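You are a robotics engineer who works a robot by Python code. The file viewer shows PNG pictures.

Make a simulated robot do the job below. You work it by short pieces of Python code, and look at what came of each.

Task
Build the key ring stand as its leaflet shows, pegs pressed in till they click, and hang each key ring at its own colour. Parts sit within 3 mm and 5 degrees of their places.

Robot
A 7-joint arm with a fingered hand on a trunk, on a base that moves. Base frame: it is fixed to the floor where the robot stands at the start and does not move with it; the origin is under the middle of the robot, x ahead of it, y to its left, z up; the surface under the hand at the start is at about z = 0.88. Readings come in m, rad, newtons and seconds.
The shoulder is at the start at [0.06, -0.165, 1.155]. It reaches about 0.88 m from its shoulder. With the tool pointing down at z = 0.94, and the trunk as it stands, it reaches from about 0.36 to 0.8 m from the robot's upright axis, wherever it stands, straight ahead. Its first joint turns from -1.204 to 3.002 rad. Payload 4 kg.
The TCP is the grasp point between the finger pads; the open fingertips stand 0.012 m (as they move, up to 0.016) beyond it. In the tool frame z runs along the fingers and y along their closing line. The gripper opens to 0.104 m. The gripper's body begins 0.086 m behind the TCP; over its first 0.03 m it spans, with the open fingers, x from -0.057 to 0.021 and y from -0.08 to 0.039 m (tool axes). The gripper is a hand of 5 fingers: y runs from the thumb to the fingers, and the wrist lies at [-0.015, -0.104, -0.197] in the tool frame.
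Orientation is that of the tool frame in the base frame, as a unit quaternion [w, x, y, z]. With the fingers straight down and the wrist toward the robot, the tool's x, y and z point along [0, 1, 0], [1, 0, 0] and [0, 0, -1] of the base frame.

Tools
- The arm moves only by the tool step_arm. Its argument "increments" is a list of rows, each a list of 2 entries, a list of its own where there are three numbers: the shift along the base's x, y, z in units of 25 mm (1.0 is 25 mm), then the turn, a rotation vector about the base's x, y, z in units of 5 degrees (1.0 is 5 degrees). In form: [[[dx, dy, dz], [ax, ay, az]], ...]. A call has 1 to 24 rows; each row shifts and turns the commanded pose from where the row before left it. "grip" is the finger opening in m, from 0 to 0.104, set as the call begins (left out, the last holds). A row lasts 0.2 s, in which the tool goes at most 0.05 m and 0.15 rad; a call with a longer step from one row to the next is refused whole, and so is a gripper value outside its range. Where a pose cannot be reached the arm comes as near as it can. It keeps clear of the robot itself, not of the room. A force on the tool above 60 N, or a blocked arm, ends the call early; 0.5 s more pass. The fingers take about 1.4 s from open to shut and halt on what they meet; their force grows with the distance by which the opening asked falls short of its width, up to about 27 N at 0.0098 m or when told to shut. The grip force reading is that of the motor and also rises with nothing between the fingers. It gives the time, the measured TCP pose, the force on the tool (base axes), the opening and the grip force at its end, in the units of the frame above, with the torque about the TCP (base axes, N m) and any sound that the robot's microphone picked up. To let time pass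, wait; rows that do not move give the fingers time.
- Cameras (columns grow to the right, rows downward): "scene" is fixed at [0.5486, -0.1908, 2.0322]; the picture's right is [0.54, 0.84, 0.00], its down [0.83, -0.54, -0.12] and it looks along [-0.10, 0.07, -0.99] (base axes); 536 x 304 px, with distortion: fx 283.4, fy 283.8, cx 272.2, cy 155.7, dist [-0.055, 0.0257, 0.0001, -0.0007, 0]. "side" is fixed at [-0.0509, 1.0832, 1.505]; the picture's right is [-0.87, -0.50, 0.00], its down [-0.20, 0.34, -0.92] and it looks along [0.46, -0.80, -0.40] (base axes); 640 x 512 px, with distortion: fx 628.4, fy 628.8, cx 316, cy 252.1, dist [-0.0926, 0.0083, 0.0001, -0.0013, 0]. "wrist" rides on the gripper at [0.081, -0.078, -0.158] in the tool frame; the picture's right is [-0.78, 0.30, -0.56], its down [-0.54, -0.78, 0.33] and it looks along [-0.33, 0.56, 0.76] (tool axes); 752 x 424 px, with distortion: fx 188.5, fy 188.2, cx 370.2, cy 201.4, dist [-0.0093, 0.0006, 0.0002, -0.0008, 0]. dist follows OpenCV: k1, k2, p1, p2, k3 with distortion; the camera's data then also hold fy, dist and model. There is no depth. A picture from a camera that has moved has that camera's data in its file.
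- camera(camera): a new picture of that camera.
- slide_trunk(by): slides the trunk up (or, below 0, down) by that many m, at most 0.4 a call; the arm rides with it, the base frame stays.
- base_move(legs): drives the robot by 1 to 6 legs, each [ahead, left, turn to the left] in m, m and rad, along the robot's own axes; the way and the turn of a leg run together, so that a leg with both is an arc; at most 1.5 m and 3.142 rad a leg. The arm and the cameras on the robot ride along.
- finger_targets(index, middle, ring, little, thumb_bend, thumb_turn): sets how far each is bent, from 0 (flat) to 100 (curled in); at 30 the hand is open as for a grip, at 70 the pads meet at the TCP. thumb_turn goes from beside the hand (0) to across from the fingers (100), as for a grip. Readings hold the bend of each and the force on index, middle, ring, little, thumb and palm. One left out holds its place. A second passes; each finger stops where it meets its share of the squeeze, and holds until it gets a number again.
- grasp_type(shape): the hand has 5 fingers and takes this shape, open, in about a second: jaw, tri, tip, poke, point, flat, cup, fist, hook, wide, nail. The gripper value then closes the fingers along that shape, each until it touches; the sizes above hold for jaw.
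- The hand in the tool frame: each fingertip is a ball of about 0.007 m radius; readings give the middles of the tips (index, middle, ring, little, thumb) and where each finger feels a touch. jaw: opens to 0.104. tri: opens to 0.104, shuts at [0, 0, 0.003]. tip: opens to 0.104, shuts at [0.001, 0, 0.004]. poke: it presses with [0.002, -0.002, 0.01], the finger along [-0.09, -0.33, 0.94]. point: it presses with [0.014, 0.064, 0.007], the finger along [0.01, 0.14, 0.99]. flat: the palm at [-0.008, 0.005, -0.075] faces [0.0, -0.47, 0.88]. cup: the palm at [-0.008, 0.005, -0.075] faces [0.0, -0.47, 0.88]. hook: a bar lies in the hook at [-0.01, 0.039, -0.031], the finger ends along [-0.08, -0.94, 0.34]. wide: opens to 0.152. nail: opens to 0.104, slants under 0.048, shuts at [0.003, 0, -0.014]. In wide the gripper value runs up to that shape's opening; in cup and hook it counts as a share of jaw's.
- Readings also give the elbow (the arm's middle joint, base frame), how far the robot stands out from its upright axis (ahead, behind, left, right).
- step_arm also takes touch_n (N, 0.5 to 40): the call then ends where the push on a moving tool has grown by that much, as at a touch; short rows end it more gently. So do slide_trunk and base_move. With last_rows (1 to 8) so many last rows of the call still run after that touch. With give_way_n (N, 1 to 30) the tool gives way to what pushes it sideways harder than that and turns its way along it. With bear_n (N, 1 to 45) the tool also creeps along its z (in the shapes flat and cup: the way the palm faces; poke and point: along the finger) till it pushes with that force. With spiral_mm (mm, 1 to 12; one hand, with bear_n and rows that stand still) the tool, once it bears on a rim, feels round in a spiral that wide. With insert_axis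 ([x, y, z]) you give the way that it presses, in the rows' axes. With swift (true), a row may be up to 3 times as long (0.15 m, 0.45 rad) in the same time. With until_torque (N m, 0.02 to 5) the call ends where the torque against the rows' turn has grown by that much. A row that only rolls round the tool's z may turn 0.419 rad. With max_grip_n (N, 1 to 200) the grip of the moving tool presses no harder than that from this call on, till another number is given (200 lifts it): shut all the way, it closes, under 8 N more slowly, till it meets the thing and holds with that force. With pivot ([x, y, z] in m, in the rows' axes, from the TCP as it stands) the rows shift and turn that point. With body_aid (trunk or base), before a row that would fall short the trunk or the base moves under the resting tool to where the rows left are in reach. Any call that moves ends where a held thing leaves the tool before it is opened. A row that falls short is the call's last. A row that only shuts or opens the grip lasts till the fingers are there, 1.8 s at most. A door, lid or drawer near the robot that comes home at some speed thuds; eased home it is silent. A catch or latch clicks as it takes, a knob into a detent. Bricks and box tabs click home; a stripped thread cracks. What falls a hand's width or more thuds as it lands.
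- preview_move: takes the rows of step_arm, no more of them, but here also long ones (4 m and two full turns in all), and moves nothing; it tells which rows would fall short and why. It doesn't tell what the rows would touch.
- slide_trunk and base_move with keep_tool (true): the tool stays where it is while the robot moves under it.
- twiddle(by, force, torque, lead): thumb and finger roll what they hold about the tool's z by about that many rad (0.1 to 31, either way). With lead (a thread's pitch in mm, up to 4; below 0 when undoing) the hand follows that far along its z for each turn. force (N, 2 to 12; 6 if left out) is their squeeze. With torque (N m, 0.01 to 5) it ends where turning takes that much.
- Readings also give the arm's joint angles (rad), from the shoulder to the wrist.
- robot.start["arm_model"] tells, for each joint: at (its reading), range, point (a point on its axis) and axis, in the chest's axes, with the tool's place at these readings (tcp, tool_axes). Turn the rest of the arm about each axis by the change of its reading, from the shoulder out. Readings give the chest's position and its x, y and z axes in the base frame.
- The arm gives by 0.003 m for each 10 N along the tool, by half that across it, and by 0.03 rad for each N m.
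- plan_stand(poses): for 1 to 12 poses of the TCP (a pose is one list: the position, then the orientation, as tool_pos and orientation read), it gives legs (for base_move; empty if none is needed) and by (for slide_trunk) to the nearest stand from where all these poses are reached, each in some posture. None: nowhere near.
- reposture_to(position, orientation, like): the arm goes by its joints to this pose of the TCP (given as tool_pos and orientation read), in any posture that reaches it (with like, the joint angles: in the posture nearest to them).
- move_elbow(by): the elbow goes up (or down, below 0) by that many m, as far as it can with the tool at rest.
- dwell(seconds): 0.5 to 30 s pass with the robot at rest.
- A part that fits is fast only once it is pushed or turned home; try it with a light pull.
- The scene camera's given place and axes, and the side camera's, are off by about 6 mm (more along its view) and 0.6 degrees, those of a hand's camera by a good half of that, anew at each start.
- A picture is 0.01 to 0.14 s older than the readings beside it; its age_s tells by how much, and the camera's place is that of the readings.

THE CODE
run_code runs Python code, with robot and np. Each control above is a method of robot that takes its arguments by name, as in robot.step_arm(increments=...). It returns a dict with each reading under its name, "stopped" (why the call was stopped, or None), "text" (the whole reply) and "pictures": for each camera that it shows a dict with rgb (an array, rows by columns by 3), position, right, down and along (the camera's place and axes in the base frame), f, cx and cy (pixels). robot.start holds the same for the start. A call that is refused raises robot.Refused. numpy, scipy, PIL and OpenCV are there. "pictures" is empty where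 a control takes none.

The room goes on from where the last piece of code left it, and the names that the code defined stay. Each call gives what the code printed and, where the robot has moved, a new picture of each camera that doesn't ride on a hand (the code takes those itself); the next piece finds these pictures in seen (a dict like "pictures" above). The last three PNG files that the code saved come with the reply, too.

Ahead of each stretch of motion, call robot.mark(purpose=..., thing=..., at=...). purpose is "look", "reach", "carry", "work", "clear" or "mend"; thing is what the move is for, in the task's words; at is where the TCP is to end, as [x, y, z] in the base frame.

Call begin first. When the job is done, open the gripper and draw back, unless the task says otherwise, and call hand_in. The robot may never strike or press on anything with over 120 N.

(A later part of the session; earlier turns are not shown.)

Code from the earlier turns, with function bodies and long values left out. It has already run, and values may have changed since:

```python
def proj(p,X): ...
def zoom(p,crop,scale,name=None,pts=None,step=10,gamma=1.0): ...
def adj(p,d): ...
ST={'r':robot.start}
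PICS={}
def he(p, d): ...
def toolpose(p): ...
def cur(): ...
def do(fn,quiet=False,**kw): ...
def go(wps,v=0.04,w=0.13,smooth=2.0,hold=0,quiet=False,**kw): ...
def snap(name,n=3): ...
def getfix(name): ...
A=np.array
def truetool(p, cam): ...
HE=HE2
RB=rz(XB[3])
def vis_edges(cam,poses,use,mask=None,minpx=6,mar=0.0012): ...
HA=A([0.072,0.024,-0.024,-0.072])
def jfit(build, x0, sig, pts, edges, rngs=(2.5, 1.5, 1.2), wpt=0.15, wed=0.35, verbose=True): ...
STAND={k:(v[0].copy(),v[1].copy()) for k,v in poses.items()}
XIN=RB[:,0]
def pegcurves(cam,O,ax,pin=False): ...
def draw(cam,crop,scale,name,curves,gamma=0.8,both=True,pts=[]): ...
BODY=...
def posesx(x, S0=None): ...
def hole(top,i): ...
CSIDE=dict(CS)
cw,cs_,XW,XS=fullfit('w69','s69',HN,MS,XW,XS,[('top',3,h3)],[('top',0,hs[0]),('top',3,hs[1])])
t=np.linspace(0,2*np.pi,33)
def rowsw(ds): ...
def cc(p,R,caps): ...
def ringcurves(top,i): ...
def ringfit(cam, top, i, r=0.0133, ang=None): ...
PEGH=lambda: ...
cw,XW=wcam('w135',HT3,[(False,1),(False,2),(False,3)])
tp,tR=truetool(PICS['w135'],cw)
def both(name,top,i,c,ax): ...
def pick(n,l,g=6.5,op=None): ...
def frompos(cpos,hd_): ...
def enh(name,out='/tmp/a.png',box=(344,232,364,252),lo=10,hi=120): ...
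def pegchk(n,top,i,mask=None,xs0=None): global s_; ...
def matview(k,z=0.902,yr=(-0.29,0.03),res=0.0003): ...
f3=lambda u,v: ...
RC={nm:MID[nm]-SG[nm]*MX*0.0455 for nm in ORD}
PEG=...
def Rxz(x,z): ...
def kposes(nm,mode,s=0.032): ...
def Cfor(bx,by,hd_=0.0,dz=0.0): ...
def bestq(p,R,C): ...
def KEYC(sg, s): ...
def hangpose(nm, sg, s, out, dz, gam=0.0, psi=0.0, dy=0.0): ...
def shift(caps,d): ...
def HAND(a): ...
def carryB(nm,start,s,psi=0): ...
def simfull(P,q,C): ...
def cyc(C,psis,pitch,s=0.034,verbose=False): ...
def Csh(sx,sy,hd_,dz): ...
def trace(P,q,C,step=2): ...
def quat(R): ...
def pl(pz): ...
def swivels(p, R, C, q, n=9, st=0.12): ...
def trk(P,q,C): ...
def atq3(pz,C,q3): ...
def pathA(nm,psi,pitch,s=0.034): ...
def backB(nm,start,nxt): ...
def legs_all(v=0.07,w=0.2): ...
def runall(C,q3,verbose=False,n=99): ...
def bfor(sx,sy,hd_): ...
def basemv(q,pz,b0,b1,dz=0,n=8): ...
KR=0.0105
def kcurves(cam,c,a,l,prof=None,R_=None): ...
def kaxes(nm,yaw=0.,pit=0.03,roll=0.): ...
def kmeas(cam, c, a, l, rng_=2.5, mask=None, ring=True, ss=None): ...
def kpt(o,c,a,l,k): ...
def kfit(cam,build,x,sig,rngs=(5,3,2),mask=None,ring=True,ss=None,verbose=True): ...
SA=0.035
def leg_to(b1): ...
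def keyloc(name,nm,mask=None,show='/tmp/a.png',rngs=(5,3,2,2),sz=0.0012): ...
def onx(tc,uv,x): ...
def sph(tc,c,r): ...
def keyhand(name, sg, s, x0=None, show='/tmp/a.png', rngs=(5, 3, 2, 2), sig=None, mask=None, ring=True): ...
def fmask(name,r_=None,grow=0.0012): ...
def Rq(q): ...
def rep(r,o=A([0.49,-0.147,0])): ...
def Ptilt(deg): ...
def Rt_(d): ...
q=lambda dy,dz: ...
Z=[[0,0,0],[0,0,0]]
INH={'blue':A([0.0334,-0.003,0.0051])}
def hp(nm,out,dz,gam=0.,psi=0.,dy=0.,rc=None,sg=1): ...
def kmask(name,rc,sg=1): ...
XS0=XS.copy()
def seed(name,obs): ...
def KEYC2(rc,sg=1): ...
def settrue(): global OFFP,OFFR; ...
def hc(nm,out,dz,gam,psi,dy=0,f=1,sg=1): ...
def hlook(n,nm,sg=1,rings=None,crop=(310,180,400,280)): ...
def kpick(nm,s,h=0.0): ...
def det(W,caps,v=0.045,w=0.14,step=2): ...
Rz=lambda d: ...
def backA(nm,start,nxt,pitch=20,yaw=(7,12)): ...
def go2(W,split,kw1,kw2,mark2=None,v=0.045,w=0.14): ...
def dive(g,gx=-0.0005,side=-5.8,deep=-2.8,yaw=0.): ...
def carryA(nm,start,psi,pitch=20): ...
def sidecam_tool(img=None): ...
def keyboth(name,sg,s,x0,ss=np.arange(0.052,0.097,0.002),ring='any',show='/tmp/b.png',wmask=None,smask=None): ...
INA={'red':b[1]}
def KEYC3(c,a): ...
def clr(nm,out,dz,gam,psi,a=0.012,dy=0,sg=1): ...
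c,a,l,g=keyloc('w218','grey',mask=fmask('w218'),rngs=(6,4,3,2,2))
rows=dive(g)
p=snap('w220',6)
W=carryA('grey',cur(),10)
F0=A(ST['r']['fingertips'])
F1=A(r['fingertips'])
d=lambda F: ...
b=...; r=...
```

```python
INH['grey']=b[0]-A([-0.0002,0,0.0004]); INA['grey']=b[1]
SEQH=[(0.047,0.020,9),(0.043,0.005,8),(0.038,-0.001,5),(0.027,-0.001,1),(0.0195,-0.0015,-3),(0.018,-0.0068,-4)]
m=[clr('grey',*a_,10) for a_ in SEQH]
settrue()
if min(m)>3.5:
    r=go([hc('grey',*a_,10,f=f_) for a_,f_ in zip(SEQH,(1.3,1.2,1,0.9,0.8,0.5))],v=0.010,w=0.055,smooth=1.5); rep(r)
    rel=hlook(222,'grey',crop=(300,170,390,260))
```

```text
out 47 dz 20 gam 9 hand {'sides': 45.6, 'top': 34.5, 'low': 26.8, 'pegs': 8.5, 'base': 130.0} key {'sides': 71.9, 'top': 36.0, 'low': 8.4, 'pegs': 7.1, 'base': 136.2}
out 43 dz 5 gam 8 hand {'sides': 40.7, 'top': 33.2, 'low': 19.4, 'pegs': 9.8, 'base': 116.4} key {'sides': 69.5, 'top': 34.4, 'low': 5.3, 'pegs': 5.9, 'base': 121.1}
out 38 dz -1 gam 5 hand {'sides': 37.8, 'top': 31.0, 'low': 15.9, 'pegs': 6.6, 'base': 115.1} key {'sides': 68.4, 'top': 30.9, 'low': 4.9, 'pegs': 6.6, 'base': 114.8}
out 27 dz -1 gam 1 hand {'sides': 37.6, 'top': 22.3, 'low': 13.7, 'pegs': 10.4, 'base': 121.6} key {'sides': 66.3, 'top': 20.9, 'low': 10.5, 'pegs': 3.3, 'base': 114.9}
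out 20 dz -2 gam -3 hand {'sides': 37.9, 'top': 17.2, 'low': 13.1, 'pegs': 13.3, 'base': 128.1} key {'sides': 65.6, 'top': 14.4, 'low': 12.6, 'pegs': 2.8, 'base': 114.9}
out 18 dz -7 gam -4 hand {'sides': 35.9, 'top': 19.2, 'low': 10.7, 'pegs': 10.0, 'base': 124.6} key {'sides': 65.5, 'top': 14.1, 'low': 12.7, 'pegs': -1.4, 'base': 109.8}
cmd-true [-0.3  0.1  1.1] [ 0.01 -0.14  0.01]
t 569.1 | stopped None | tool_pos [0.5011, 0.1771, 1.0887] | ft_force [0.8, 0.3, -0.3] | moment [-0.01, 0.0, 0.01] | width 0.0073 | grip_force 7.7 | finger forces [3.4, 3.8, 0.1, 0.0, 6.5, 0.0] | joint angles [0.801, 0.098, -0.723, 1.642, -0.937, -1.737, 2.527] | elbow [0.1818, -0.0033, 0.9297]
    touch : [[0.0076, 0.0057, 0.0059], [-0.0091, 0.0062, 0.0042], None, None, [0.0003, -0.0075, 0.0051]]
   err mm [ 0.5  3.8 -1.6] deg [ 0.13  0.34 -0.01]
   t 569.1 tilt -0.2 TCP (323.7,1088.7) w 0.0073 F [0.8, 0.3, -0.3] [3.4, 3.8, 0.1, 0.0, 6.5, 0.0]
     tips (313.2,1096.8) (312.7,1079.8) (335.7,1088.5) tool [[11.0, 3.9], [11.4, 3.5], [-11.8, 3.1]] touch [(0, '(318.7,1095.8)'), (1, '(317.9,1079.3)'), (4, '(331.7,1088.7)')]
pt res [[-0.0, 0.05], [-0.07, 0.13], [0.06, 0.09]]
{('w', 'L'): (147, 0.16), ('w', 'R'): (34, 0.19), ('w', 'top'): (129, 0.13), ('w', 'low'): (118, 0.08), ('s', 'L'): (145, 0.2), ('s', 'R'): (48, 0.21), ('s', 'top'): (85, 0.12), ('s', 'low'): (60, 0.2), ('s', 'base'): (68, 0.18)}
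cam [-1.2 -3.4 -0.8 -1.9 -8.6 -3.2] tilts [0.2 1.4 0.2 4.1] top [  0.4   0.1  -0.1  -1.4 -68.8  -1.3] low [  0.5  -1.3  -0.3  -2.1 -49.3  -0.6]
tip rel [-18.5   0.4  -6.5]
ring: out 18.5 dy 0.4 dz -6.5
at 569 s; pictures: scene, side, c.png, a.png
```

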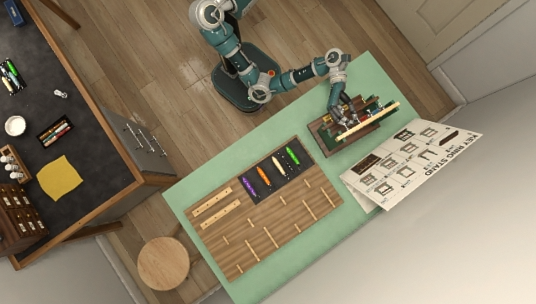

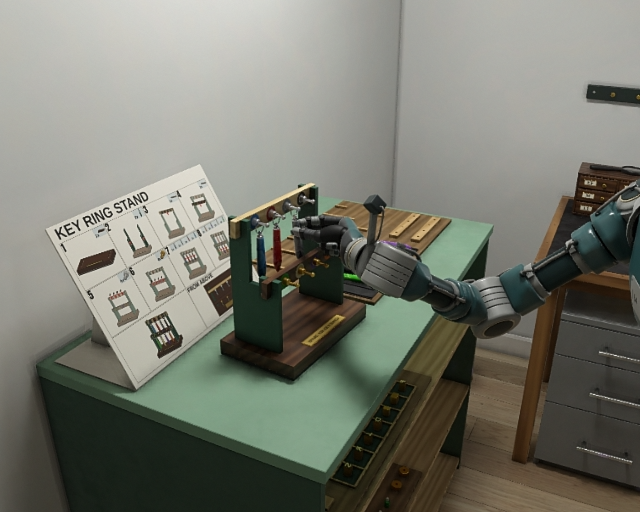

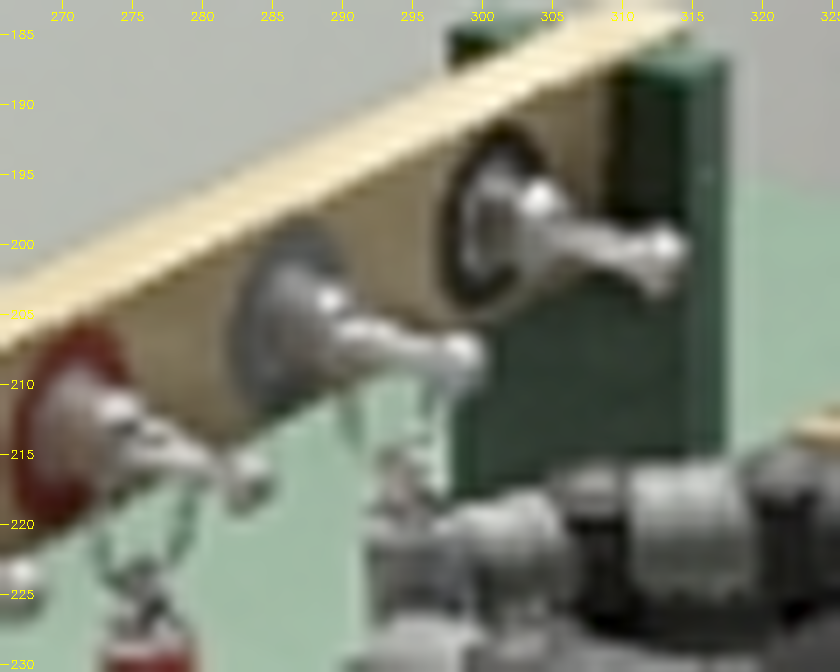

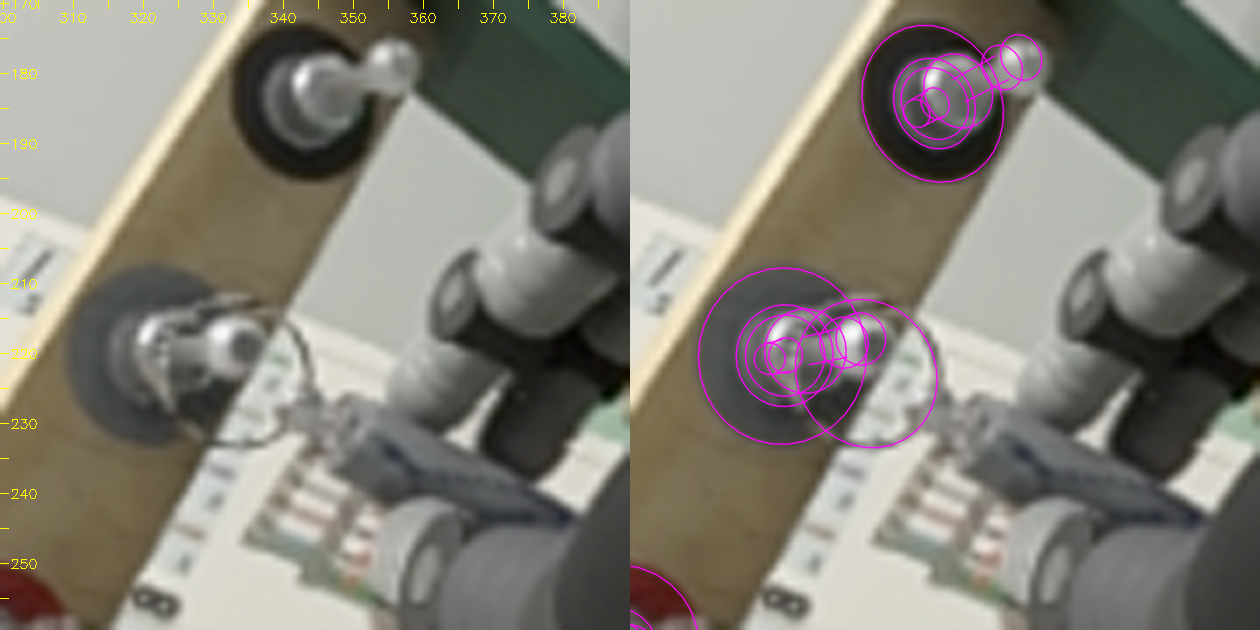

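```python
robot.mark(purpose='clear',thing='grey key ring',at=[float(x) for x in cur()[0]-XIN*0.035])
r=do('step_arm',increments=[Z,Z],grip=0.0175); rep(r)
p=snap('w223',4); zoom(p,(300,170,390,260),8,'/tmp/a.png',gamma=0.7)
W=backA('grey',cur(),'black',yaw=(4,8)); det(W,HAND(0.0175))
```

```text
t 570.7 | stopped None | tool_pos [0.5012, 0.1771, 1.0888] | ft_force [-0.2, 0.4, 0.1] | moment [0.02, 0.02, 0.0] | width 0.0167 | grip_force 0.1 | finger forces [0.1, 0.1, 0.1, 0.0, 0.0, 0.0] | joint angles [0.801, 0.098, -0.723, 1.642, -0.937, -1.737, 2.529] | elbow [0.1818, -0.0033, 0.9297]
    mean force : [-0.05, 0.21, -0.15]
   t 570.7 tilt -0.2 TCP (323.7,1088.8) w 0.0167 F [-0.2, 0.4, 0.1] [0.1, 0.1, 0.1, 0.0, 0.0, 0.0]
     tips (308.0,1096.7) (309.2,1079.4) (341.3,1088.2) tool [[16.2, 3.9], [15.0, 4.2], [-17.3, 3.9]] touch []
28 err 0.0001 margin 0.26 [0.054 0.071 0.166]
0 [0.492 0.175 1.093] [ 0.79  0.11 -0.72  1.69 -0.93 -1.74  2.51] pegs 12.2
2 [0.463 0.159 1.11 ] [ 0.75  0.21 -0.71  1.93 -0.83 -1.74  2.32] pegs 17.6
4 [0.45  0.119 1.126] [ 0.73  0.39 -0.62  2.15 -0.56 -1.71  2.03] pegs 28.5
6 [0.447 0.092 1.121] [ 0.74  0.54 -0.54  2.24 -0.28 -1.69  1.8 ] sides 40.0
8 [0.447 0.067 1.112] [ 0.76  0.68 -0.48  2.26 -0.02 -1.67  1.59] sides 45.7
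10 [0.446 0.043 1.103] [ 0.8   0.8  -0.45  2.24  0.23 -1.65  1.37] low 52.3
12 [0.446 0.019 1.094] [ 0.86  0.9  -0.45  2.19  0.44 -1.65  1.13] low 67.8
14 [ 0.446 -0.004  1.083] [ 0.91  0.97 -0.47  2.13  0.61 -1.63  0.88] low 77.1
16 [ 0.452 -0.018  1.063] [ 0.83  1.07 -0.41  2.05  0.85 -1.41  0.6 ] low 80.9
18 [ 0.459 -0.03   1.041] [ 0.77  1.13 -0.39  1.92  1.12 -1.25  0.23] low 85.7
20 [ 0.466 -0.043  1.019] [ 0.79  1.11 -0.39  1.74  1.38 -1.25 -0.2 ] low 87.7
22 [ 0.473 -0.055  0.997] [ 0.86  1.05 -0.43  1.54  1.54 -1.38 -0.59] low 95.7
24 [ 0.48  -0.068  0.975] [ 0.96  0.96 -0.5   1.3   1.6  -1.58 -0.93] table 79.8
26 [ 0.485 -0.075  0.943] [ 1.01  0.89 -0.55  1.14  1.6  -1.68 -1.17] table 47.0
at 572 s; pictures: scene, side, a.png
```

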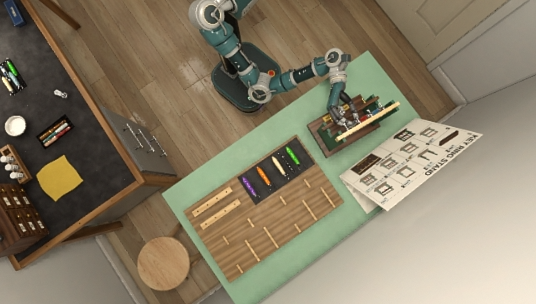

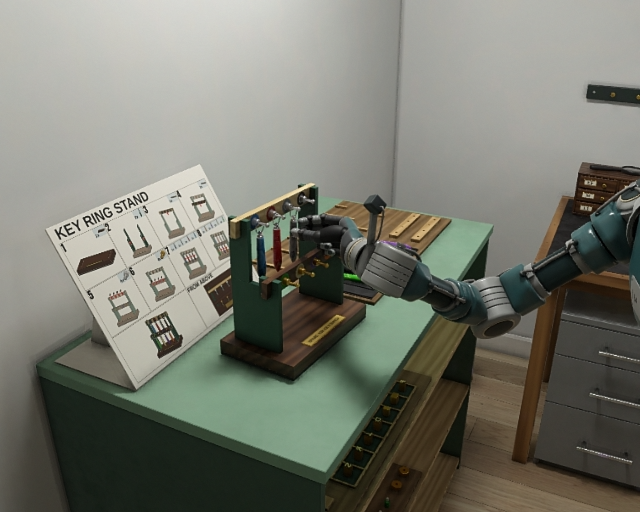

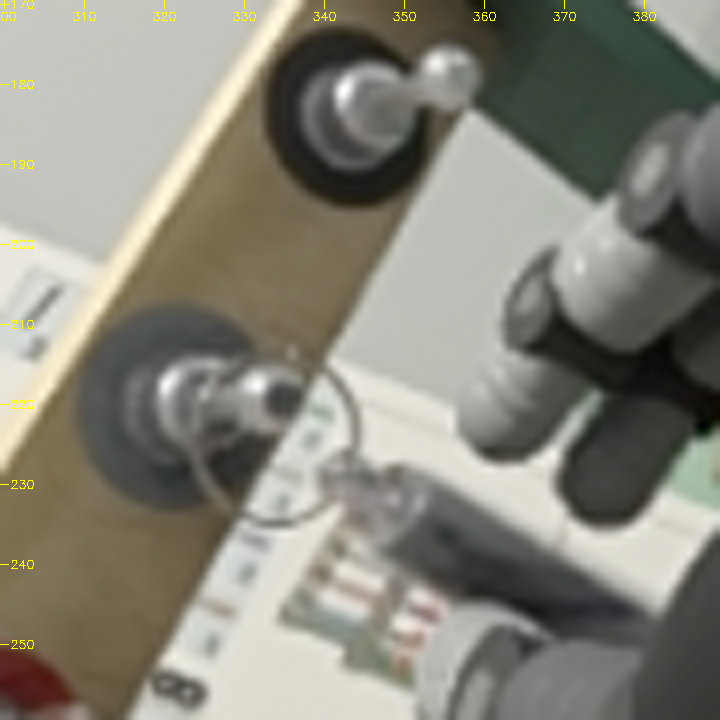

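```python
r=go2(W,7,{},dict(grip=0.0145),dict(purpose='reach',thing='black key ring',at=[float(x) for x in kpick('black',SA)[0]])); rep(r)
p=snap('w224',8); c,a,l,g=keyloc('w224','black',mask=fmask('w224'),rngs=(5,4,3,2,2))
s_=dict(CSIDE); s_['rgb']=getfix('s')['rgb']; zoom(s_,(215,170,345,310),6,'/tmp/b.png',gamma=0.7)
```

```text
t 573.5 | stopped None | tool_pos [0.452, 0.0951, 1.119] | ft_force [-0.4, 0.2, -0.9] | moment [0.02, -0.04, 0.01] | width 0.0166 | grip_force 0.0 | finger forces [0.1, 0.0, 0.1, 0.1, 0.1, 0.1] | joint angles [0.745, 0.532, -0.56, 2.22, -0.298, -1.691, 1.805] | elbow [0.1888, -0.1479, 0.9443]
t 578.2 | stopped None | tool_pos [0.4875, -0.0728, 0.9315] | ft_force [-0.8, 0.0, -0.8] | moment [0.0, -0.01, -0.01] | width 0.0144 | grip_force 0.0 | finger forces [0.0, 0.0, 0.0, 0.0, 0.1, 0.1] | joint angles [1.002, 0.876, -0.559, 1.129, 1.59, -1.665, -1.185] | elbow [0.2006, -0.2434, 1.0477]
   t 578.2 tilt -1.1 TCP (74.2,931.5) w 0.0144 F [-0.8, 0.0, -0.8] [0.0, 0.0, 0.0, 0.0, 0.1, 0.1]
     tips (88.9,926.7) (89.1,927.0) (58.8,929.5) tool [[14.7, 4.5], [15.0, 4.2], [-15.4, 2.3]] touch []
n body 16 ring 28, med res 0.21 px
w224 black ring [ 0.4526 -0.0806  0.8971] x [ 2.3 -2.  -1.9 36.6 35.4 -3.7] grip point in tool [-0.5 -4.6 34.8] axis [-0.999  0.042 -0.034]
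at 578 s; pictures: scene, side, a.png, b.png
```

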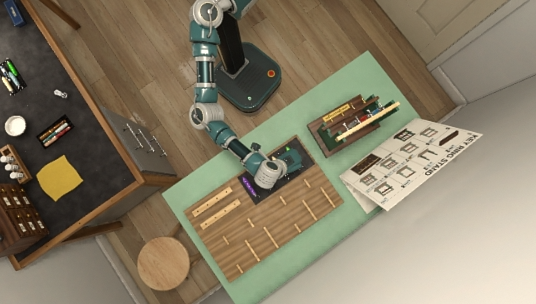

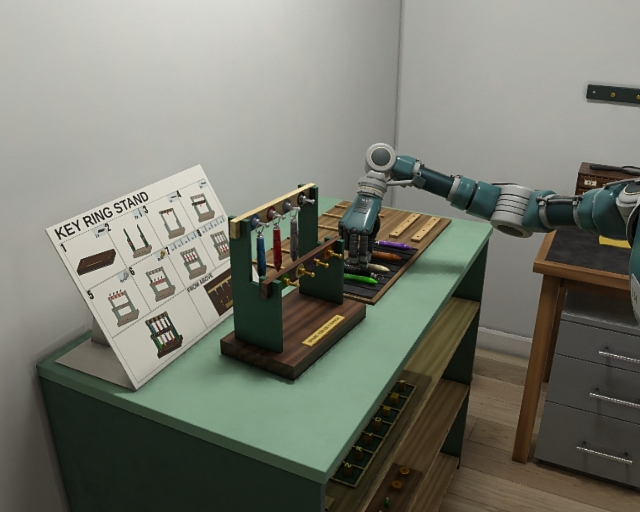

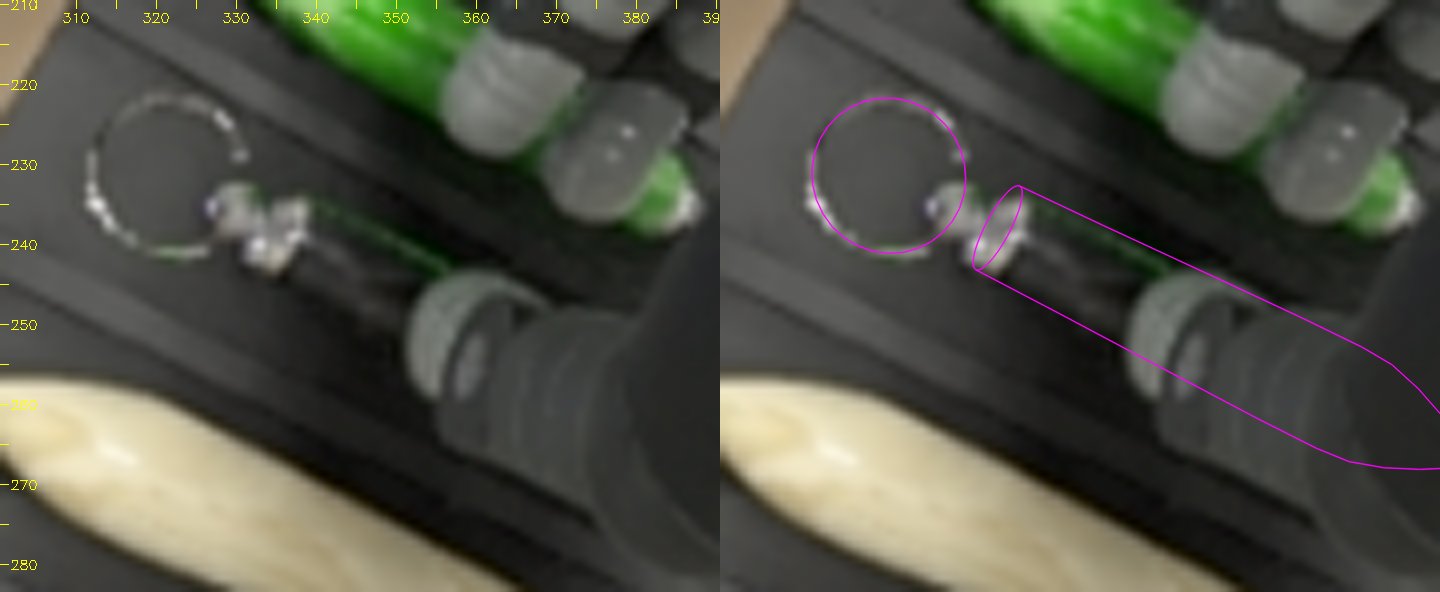

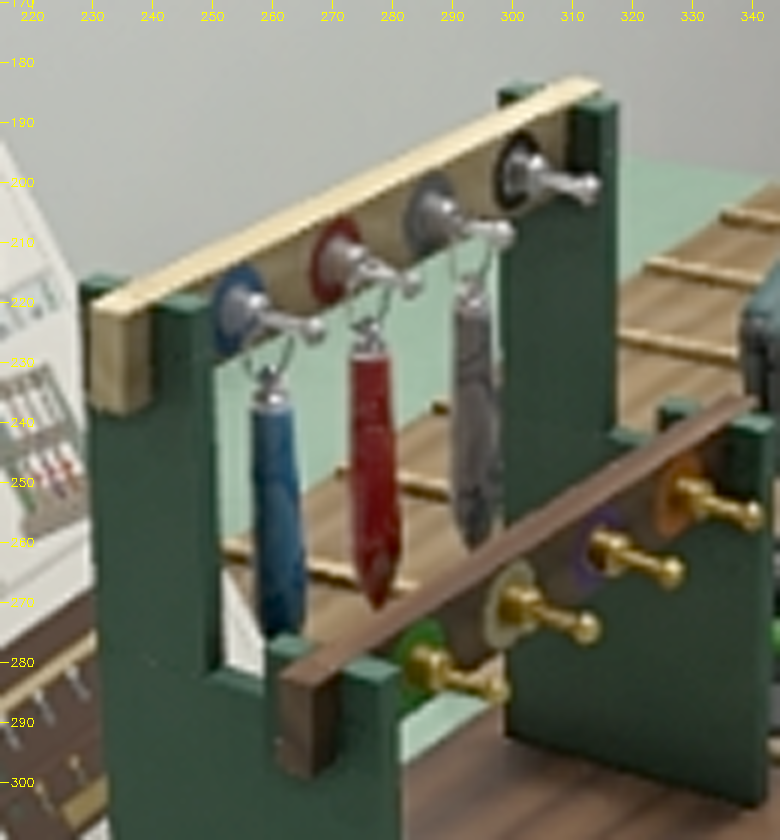

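```python
cam=he(PICS['w224'],HE); bb=lambda x:(RC['black']+x[:3],*kaxes('black',x[3],x[4],x[5]))
x,obs,e=kfit(cam,bb,[0.002,-0.002,-0.0006,0.005,0.035,0],[0.004,0.004,0.0005,0.002,0.003,0.05],rngs=(3,2,2),mask=fmask('w224'),ss=[])
c,a,l=bb(x); pt,Rt=toolpose(PICS['w224']); g=Rt.T@(c+a*SA-pt); print(np.round(c,4),np.round(g*1000,1))
rows=dive(g); r=do('step_arm',increments=rows); rep(r)
p=snap('w225',4); zoom(p,(310,190,400,280),8,'/tmp/a.png',gamma=0.6)
```

```text
n body 0 ring 28, med res 0.18 px
[ 0.4524 -0.0811  0.8984] [-0.4 -6.2 33.6]
t 580.6 | stopped None | tool_pos [0.4895, -0.0834, 0.9026] | ft_force [0.1, 0.0, 1.0] | moment [-0.04, -0.04, 0.03] | width 0.0144 | grip_force 0.0 | finger forces [0.0, 0.1, 0.0, 0.0, 1.2, 0.0] | joint angles [0.951, 0.881, -0.552, 1.105, 1.587, -1.63, -1.243] | elbow [0.1967, -0.2462, 1.0401]
    touch : [None, None, None, None, [0.0003, -0.0138, 0.0103]]
   t 580.6 tilt -1.1 TCP (63.6,902.6) w 0.0144 F [0.1, 0.0, 1.0] [0.0, 0.1, 0.0, 0.0, 1.2, 0.0]
     tips (78.2,897.8) (78.4,898.1) (48.2,900.6) tool [[14.7, 4.5], [15.0, 4.2], [-15.4, 2.3]] touch [(4, '(49.6,892.6)')]
at 581 s; pictures: scene, side, a.png
```

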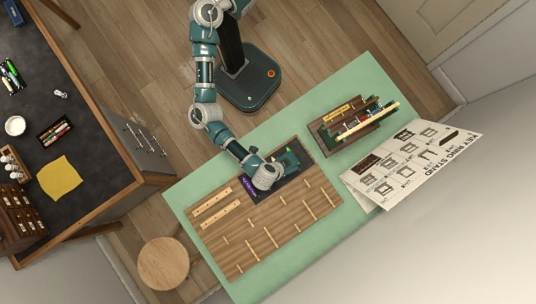

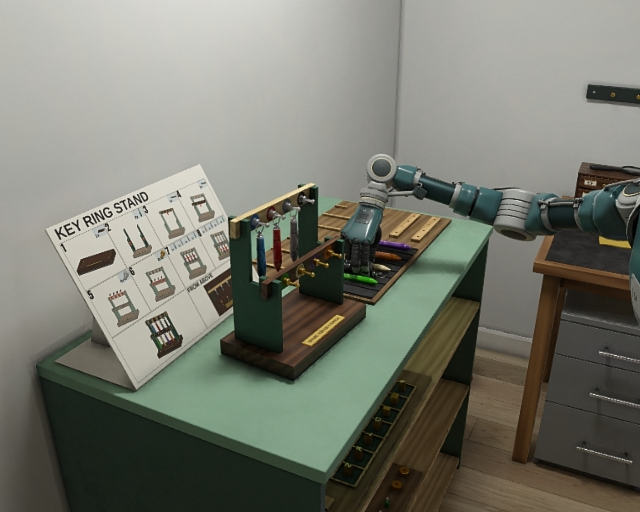

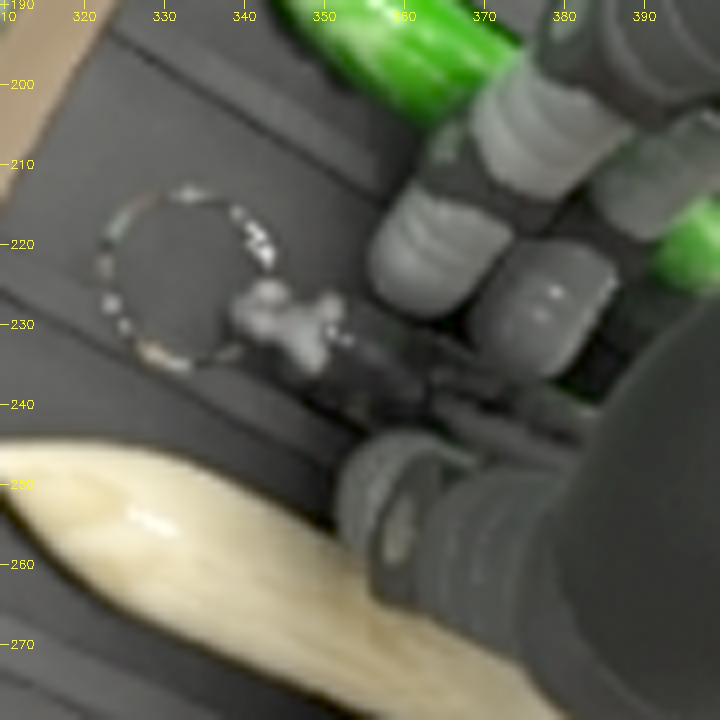

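```python
r=do('step_arm',increments=[Z],grip=0.0,max_grip_n=7.5); rep(r)
robot.mark(purpose='carry',thing='black key ring',at=[float(x) for x in hp('black',0.019,-0.007,-4,0,rc=INH['grey'])[0]])
r=do('step_arm',increments=rowsw([[0,0,2],[0,0.3,3.5],[0,0.7,4.5]])); rep(r)
p=snap('w226',6)
x,b=keyhand('w226',1,SA,x0=[0,-0.0028,0.0058,0,-0.02,-0.05],mask=fmask('w226'),sig=[0.003,0.001,0.001,0.01,0.03,0.3],rngs=(4,3,2,2))
INH['black']=b[0]; INA['black']=b[1]
def FING(yf,yt):
    o=A([0,-0.0022,0.0007]); C=[]
    for x_ in(0.009,-0.009):
        f=A([x_,yf,0.004])+o; sl=np.radians(34+(yf-0.011)*1200); d=f+0.015*A([0,np.cos(sl),-np.sin(sl)])
        C+=[(f,d,0.0078),(d,d+A([0,0.010,-0.022]),0.0085),(f+A([0,0.0005,0.008]),f+A([0,0.0005,0.008]),0.0012)]
    f=A([0,yt,0.003])+o; C+=[(f,f+A([0,-0.010,-0.0176]),0.0085),(f+A([0,-0.0036,0.009]),f+A([0,-0.0036,0.009]),0.0012)]
    C+=[(A([-0.040,0.017,-0.045])+o,A([-0.040,0.017,-0.045])+o,0.0087)]
    return C+BODY
for psi in(4,0,-4):
  for a_ in [(0.027,-0.001,1),(0.0195,-0.0068,-4)]:
    pose=hp('black',*a_,psi,0.001); print(psi,a_,cc(*pose,FING(0.011,-0.0127)),cc(*pose,FING(0.0155,-0.0167))['sides'])
W=carryA('black',cur(),0); det(W,FING(0.011,-0.0127)+KEYC3(INH['black'],INA['black']))
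```

```text
t 581.4 | stopped None | tool_pos [0.4899, -0.0843, 0.904] | ft_force [-0.2, -1.1, 2.4] | moment [0.03, 0.04, 0.04] | width 0.0075 | grip_force 7.2 | finger forces [1.7, 2.7, 0.0, 0.0, 6.2, 0.0] | joint angles [0.951, 0.881, -0.552, 1.105, 1.587, -1.63, -1.243] | elbow [0.1967, -0.2462, 1.0401]
    mean force : [0.38, -0.2, 2.59]
    touch : [[0.0089, 0.0058, 0.0043], [-0.0085, 0.0069, 0.0053], None, None, [-0.0001, -0.0089, 0.0059]]
   t 581.4 tilt -1.3 TCP (62.7,904.0) w 0.0075 F [-0.2, -1.1, 2.4] [1.7, 2.7, 0.0, 0.0, 6.2, 0.0]
     tips (72.9,899.8) (74.4,899.6) (50.0,901.5) tool [[10.3, 3.9], [11.9, 4.2], [-12.6, 2.8]] touch [(0, '(68.4,899.5)'), (1, '(69.4,898.6)'), (4, '(53.6,898.3)')]
t 582.5 | stopped None | tool_pos [0.4874, -0.0806, 0.9124] | ft_force [-0.3, -1.0, -0.1] | moment [0.02, -0.01, 0.01] | width 0.0075 | grip_force 7.5 | finger forces [3.8, 3.9, 0.1, 0.0, 7.3, 0.1] | joint angles [0.963, 0.883, -0.55, 1.117, 1.588, -1.644, -1.223] | elbow [0.1956, -0.2455, 1.0431]
    touch : [[0.0089, 0.0056, 0.0041], [-0.0091, 0.0068, 0.0043], None, None, [-0.0006, -0.008, 0.0043]]
   t 582.5 tilt -1.3 TCP (66.4,912.4) w 0.0075 F [-0.3, -1.0, -0.1] [3.8, 3.9, 0.1, 0.0, 7.3, 0.1]
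     tips (76.7,908.3) (78.2,908.0) (53.8,909.9) tool [[10.3, 3.9], [11.9, 4.2], [-12.6, 2.8]] touch [(0, '(72.0,908.2)'), (1, '(73.1,908.0)'), (4, '(58.4,908.3)')]
n body 3 ring 27, med res 0.21 px
w226 grip pt mm [-0.7 -1.6  5.6] yaw,pitch,roll deg [-1.  -6.8 -3.1] ring [34.  -2.1  9.7]
4 (0.027, -0.001, 1) {'sides': 1.7, 'base': 122.3, 'top': 23.8, 'low': 10.0, 'table': 140.8, 'pegs': 12.6} 1.7
4 (0.0195, -0.0068, -4) {'sides': 0.5, 'base': 125.5, 'top': 22.3, 'low': 8.6, 'table': 153.1, 'pegs': 11.8} 0.5
0 (0.027, -0.001, 1) {'sides': 5.2, 'base': 122.5, 'top': 24.6, 'low': 11.3, 'table': 140.8, 'pegs': 10.9} 5.2
0 (0.0195, -0.0068, -4) {'sides': 4.4, 'base': 125.6, 'top': 22.9, 'low': 9.9, 'table': 153.1, 'pegs': 10.1} 4.4
-4 (0.027, -0.001, 1) {'sides': 8.8, 'base': 122.6, 'top': 25.3, 'low': 12.3, 'table': 140.8, 'pegs': 9.0} 8.8
-4 (0.0195, -0.0068, -4) {'sides': 8.6, 'base': 125.7, 'top': 23.6, 'low': 10.9, 'table': 153.1, 'pegs': 8.0} 8.6
31 err 0.0001 margin 0.19 [0.055 0.088 0.165]
0 [ 0.485 -0.084  0.925] [ 0.98  0.89 -0.55  1.11  1.59 -1.66 -1.22] table 27.6
2 [ 0.481 -0.08   0.964] [ 0.96  0.95 -0.5   1.25  1.61 -1.61 -1.02] table 66.6
4 [ 0.473 -0.07   0.988] [ 0.85  1.05 -0.42  1.49  1.57 -1.41 -0.69] table 89.4
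6 [ 0.465 -0.06   1.011] [ 0.76  1.14 -0.38  1.7   1.45 -1.25 -0.31] low 105.8
8 [ 0.457 -0.05   1.034] [ 0.72  1.19 -0.37  1.89  1.23 -1.18  0.11] low 98.4
10 [ 0.45  -0.04   1.057] [ 0.76  1.17 -0.38  2.04  0.96 -1.3   0.52] low 83.7
12 [ 0.442 -0.03   1.079] [ 0.85  1.08 -0.43  2.13  0.71 -1.53  0.83] low 73.5
14 [ 0.44  -0.013  1.093] [ 0.82  1.02 -0.42  2.22  0.52 -1.58  1.09] low 65.9
16 [0.44  0.007 1.103] [ 0.74  0.95 -0.41  2.29  0.29 -1.58  1.34] low 66.9
18 [0.44  0.027 1.114] [ 0.69  0.83 -0.45  2.32  0.01 -1.61  1.56] sides 59.5
20 [0.44  0.046 1.124] [ 0.67  0.69 -0.52  2.31 -0.3  -1.65  1.75] sides 54.3
22 [0.44  0.066 1.134] [ 0.67  0.54 -0.6   2.25 -0.59 -1.68  1.95] sides 55.6
24 [0.442 0.085 1.141] [ 0.69  0.4  -0.66  2.13 -0.84 -1.71  2.15] low 39.1
26 [0.452 0.104 1.137] [ 0.72  0.29 -0.71  1.98 -1.   -1.75  2.31] sides 22.3
28 [0.462 0.123 1.133] [ 0.76  0.18 -0.73  1.8  -1.12 -1.79  2.48] low 17.2
30 [0.468 0.132 1.131] [ 0.78  0.12 -0.73  1.71 -1.17 -1.82  2.57] pegs 12.8
at 583 s; pictures: scene, side, a.png
```

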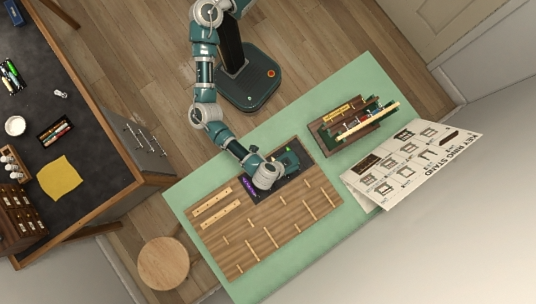

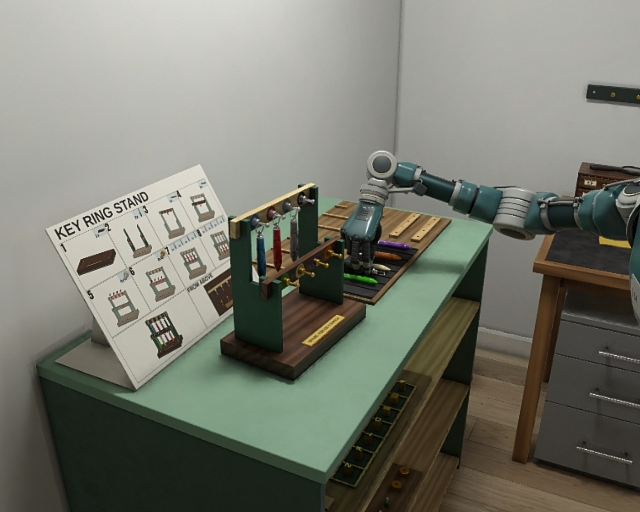

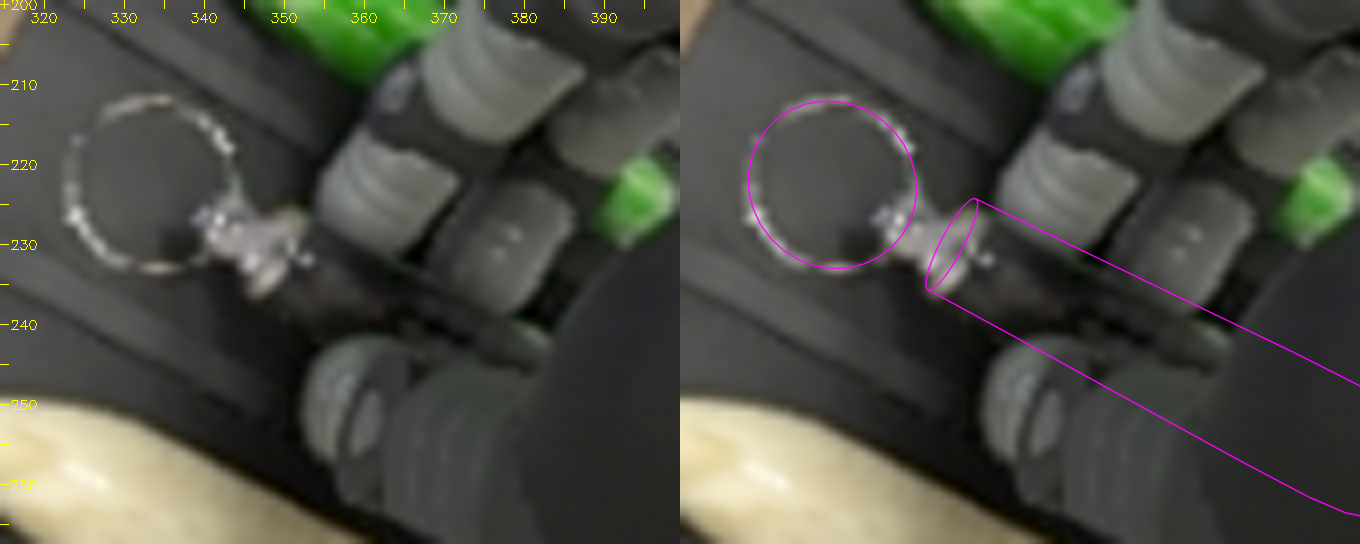

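```python
INH['black']=A([0.0345,-0.003,0.008]); INA['black']=INA['grey']
W=carryA('black',cur(),-3); r=go(W,v=0.045,w=0.14); rep(r)
XW=A([-0.0015,-0.002,0.0,0.0,-0.002,-0.003])
rel=hlook(227,'black',crop=(310,160,410,290))
x,b=keyboth('w227',1,SA,[0,-0.003,0.0058,0,-0.05,-0.05])
```

```text
t 586.3 | stopped None | tool_pos [0.4437, -0.0056, 1.0912] | ft_force [-0.4, -0.7, -0.4] | moment [0.02, 0.0, 0.0] | width 0.0078 | grip_force 7.7 | finger forces [3.6, 3.6, 0.1, 0.1, 6.6, 0.1] | joint angles [0.82, 1.007, -0.457, 2.239, 0.442, -1.585, 1.187] | elbow [0.161, -0.2828, 1.0373]
    touch : [[0.0088, 0.0065, 0.005], [-0.0089, 0.0062, 0.0036], None, None, [-0.0002, -0.0075, 0.0048]]
t 589.9 | stopped None | tool_pos [0.4729, 0.1316, 1.1262] | ft_force [-0.5, -0.2, -0.2] | moment [-0.01, -0.03, 0.01] | width 0.0082 | grip_force 7.6 | finger forces [3.7, 3.9, 0.0, 0.1, 6.5, 0.0] | joint angles [0.759, 0.049, -0.661, 1.653, -1.264, -1.787, 2.553] | elbow [0.1674, 0.0122, 0.9209]
    touch : [[0.0091, 0.0053, 0.0052], [-0.0087, 0.0074, 0.0038], None, None, [-0.0009, -0.0072, 0.0053]]
   err mm [ 2.3  2.3 -2.6] deg [ 0.2   0.23 -0.03]
   t 589.9 tilt -0.2 TCP (279.0,1126.2) w 0.0082 F [-0.5, -0.2, -0.2] [3.7, 3.9, 0.0, 0.1, 6.5, 0.0]
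     tips (268.8,1135.7) (266.5,1117.6) (290.2,1126.0) tool [[9.9, 4.1], [11.9, 4.2], [-11.7, 2.8]] touch [(0, '(273.2,1135.8)'), (1, '(271.1,1118.0)'), (4, '(285.5,1126.0)')]
pt res []
{('w', 'R'): (2, 0.6), ('w', 'top'): (118, 0.11), ('w', 'low'): (110, 0.11), ('s', 'L'): (147, 0.22), ('s', 'R'): (90, 0.24), ('s', 'top'): (83, 0.13), ('s', 'low'): (85, 0.14), ('s', 'base'): (65, 0.17)}
cam [-1.6 -2.  -1.3  2.1 -2.8 -2.7] tilts [2.4 3.1 2.5 6.2] top [  1.9  -1.5  -1.4   2.7 -64.1  -1.3] low [  1.1  -1.2  -0.9   3.2 -50.6   5.8]
tip rel [-52.5   3.2  33.1]
ring: out 52.5 dy 3.2 dz 33.1
36 46 grip pt [-1.  -2.8  5.7] ypr [-3.7 -1.6 -1.8] shift [ 0.65 -0.27] ring [33.9 -5.   6.8] tip [-66.8   1.4   3.8]
at 590 s; pictures: scene, side, c.png, a.png, b.png
```

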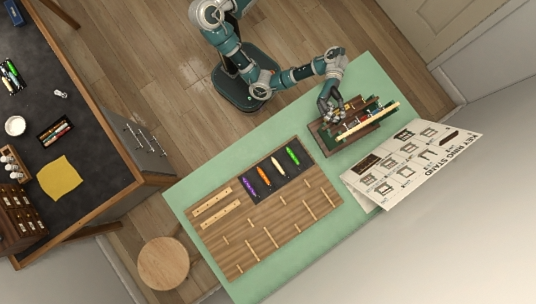

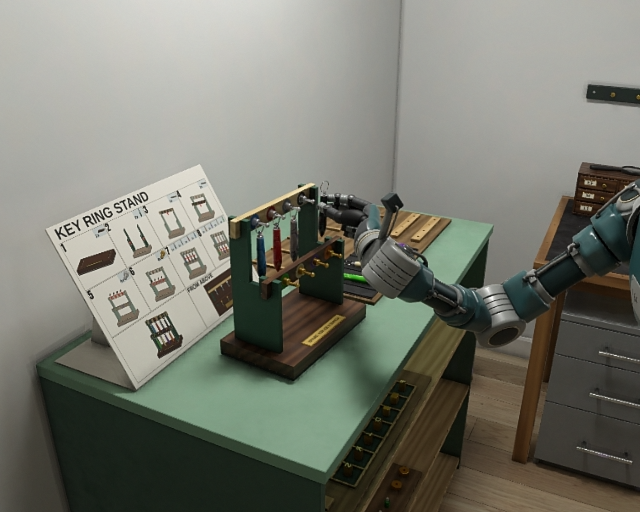

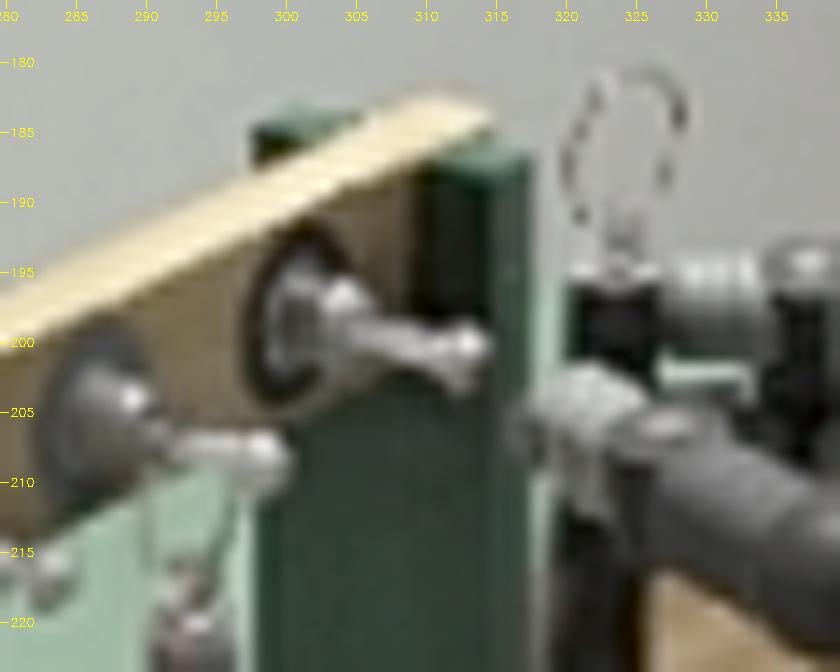

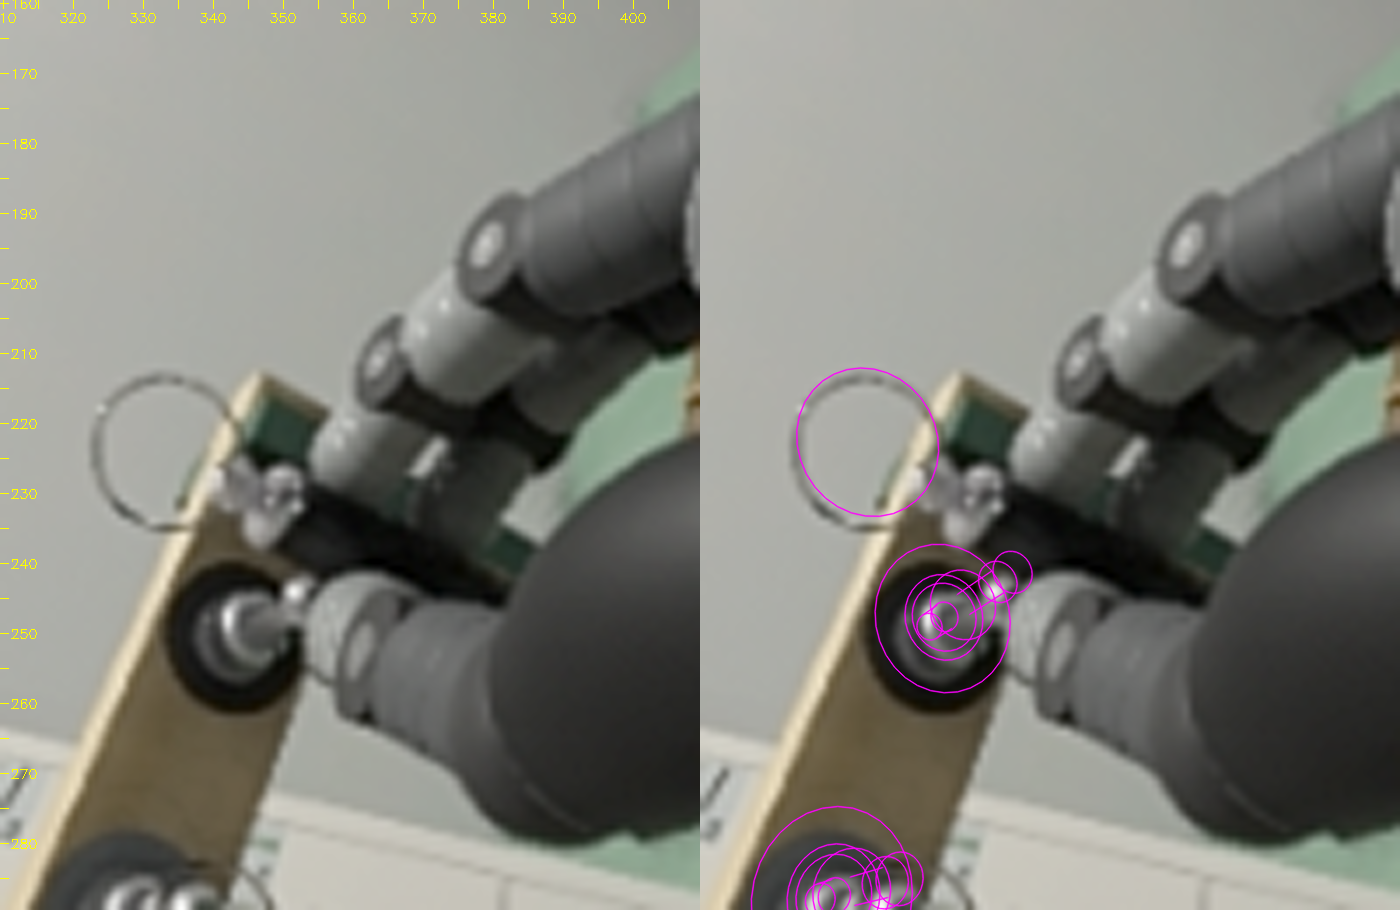

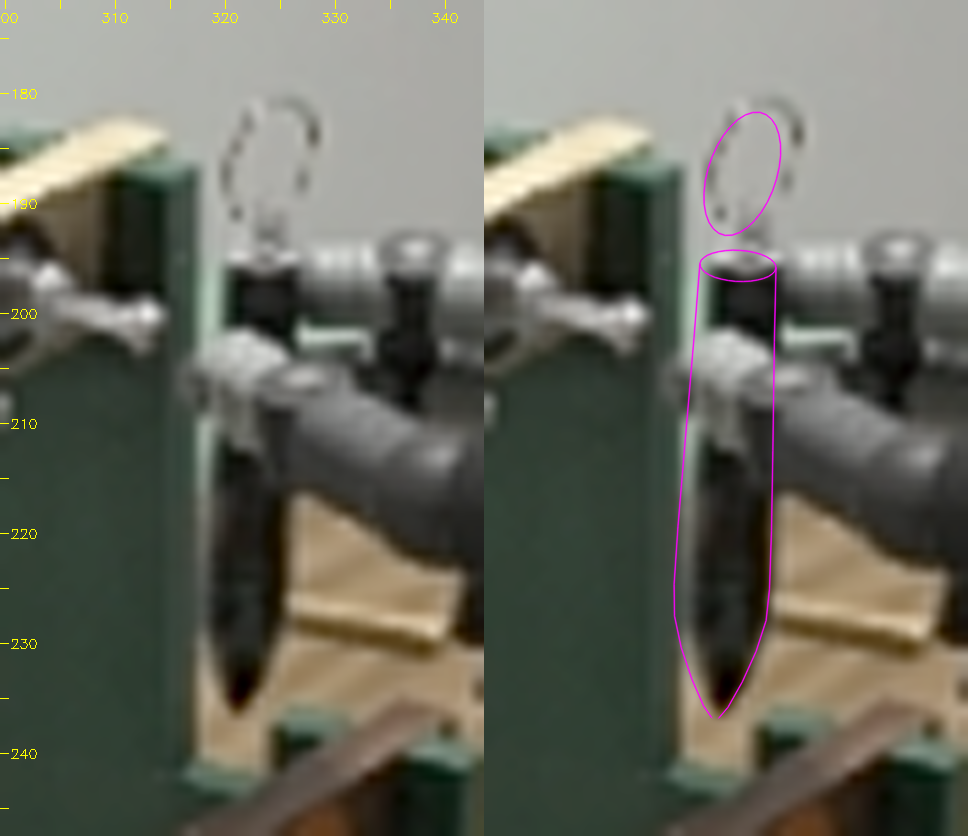

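```python
def hlook2(n,nm,discs,sg=1,crop=(310,180,400,280),xw=None,mask=None):
    # camera alone is fitted; the stand is taken as it was measured
    global cw,XW,tp,tR,cs_
    top,i=PEG[nm]; wn='w%d'%n
    if wn not in PICS: snap(wn,6); PICS['s%d'%n]=getfix('s')
    STAND.update(posesx(XS0)); P=posesx(XS0); w0=he(PICS[wn],HE); m=kmask(wn,INH[nm],sg) if mask is None else mask
    x=XW.copy() if xw is None else xw; build=lambda x:({'w':adj(w0,x)},P)
    for it in range(2):
        cam=adj(w0,x); pr=[]
        for t_,j in discs:
            xr,hr=ringfit(cam,t_,j)
            if it: print('disc',t_,j,np.round(xr*1000,2))
            if abs(xr[2]-0.0128)<0.0006: pr+=[('w','top' if t_ else 'low',A([HA[j],0,0]),proj(cam,hr))]*3
        x=jfit(build,x,[0.003]*3+[0.004]*3,pr,{'w':vis_edges(cam,P,('L','R','top','low','base'),m)},verbose=it==1)
    XW=x; cw=adj(w0,x); tp,tR=truetool(PICS[wn],cw); cs_=dict(CSIDE); cs_['rgb']=PICS['s%d'%n]['rgb']
    cv=[]
    for j in range(4): cv+=ringcurves(top,j)+pegcurves(cw,hole(top,j),-XIN,True)
    cv.append(tp+(tR@(INH[nm]+KR*np.c_[np.cos(t),np.sin(t),0*t]).T).T)
    draw(cw,crop,7,'/tmp/a.png',cv,gamma=0.7)
    d=tp+tR@INH[nm]-hole(top,i); print('cam',np.round(x*1000,1))
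    print('ring: out %.1f dy %.1f dz %.1f'%(-1000*XIN@d,1000*RB[:,1]@d,1000*d[2])); return d
STAND.update(posesx(XS0))
XW=seed('w227',[(hole(True,3),(343.8,250.6))])
rel=hlook2(227,'black',[(True,3),(True,2)],crop=(300,200,400,310))
x,b=keyboth('w227',1,SA,[0,-0.003,0.0058,-0.03,-0.03,-0.05])
```

```text
seed [-2.2 -5.6  0.8 -0.3 -0.  -0.9] [ 0.  -0.1]
disc True 3 [ 0.04  0.11 12.55]
disc True 2 [-0.03 -0.17 13.1 ]
pt res [[0.12, 0.01], [0.12, 0.01], [0.12, 0.01], [-0.12, -0.02], [-0.12, -0.02], [-0.12, -0.02]]
{('w', 'top'): (118, 0.15), ('w', 'low'): (107, 0.16)}
cam [-2.6 -4.9  2.3 -1.   8.4 -3.2]
ring: out 51.8 dy -0.7 dz 33.7
37 46 grip pt [-1.5 -3.4  7.7] ypr [-0.8 -3.2 -3.1] shift [ 0.11 -0.32] ring [33.4 -3.9  9.7] tip [-67.4  -2.5   4. ]
at 590 s; pictures: a.png, b.png
```

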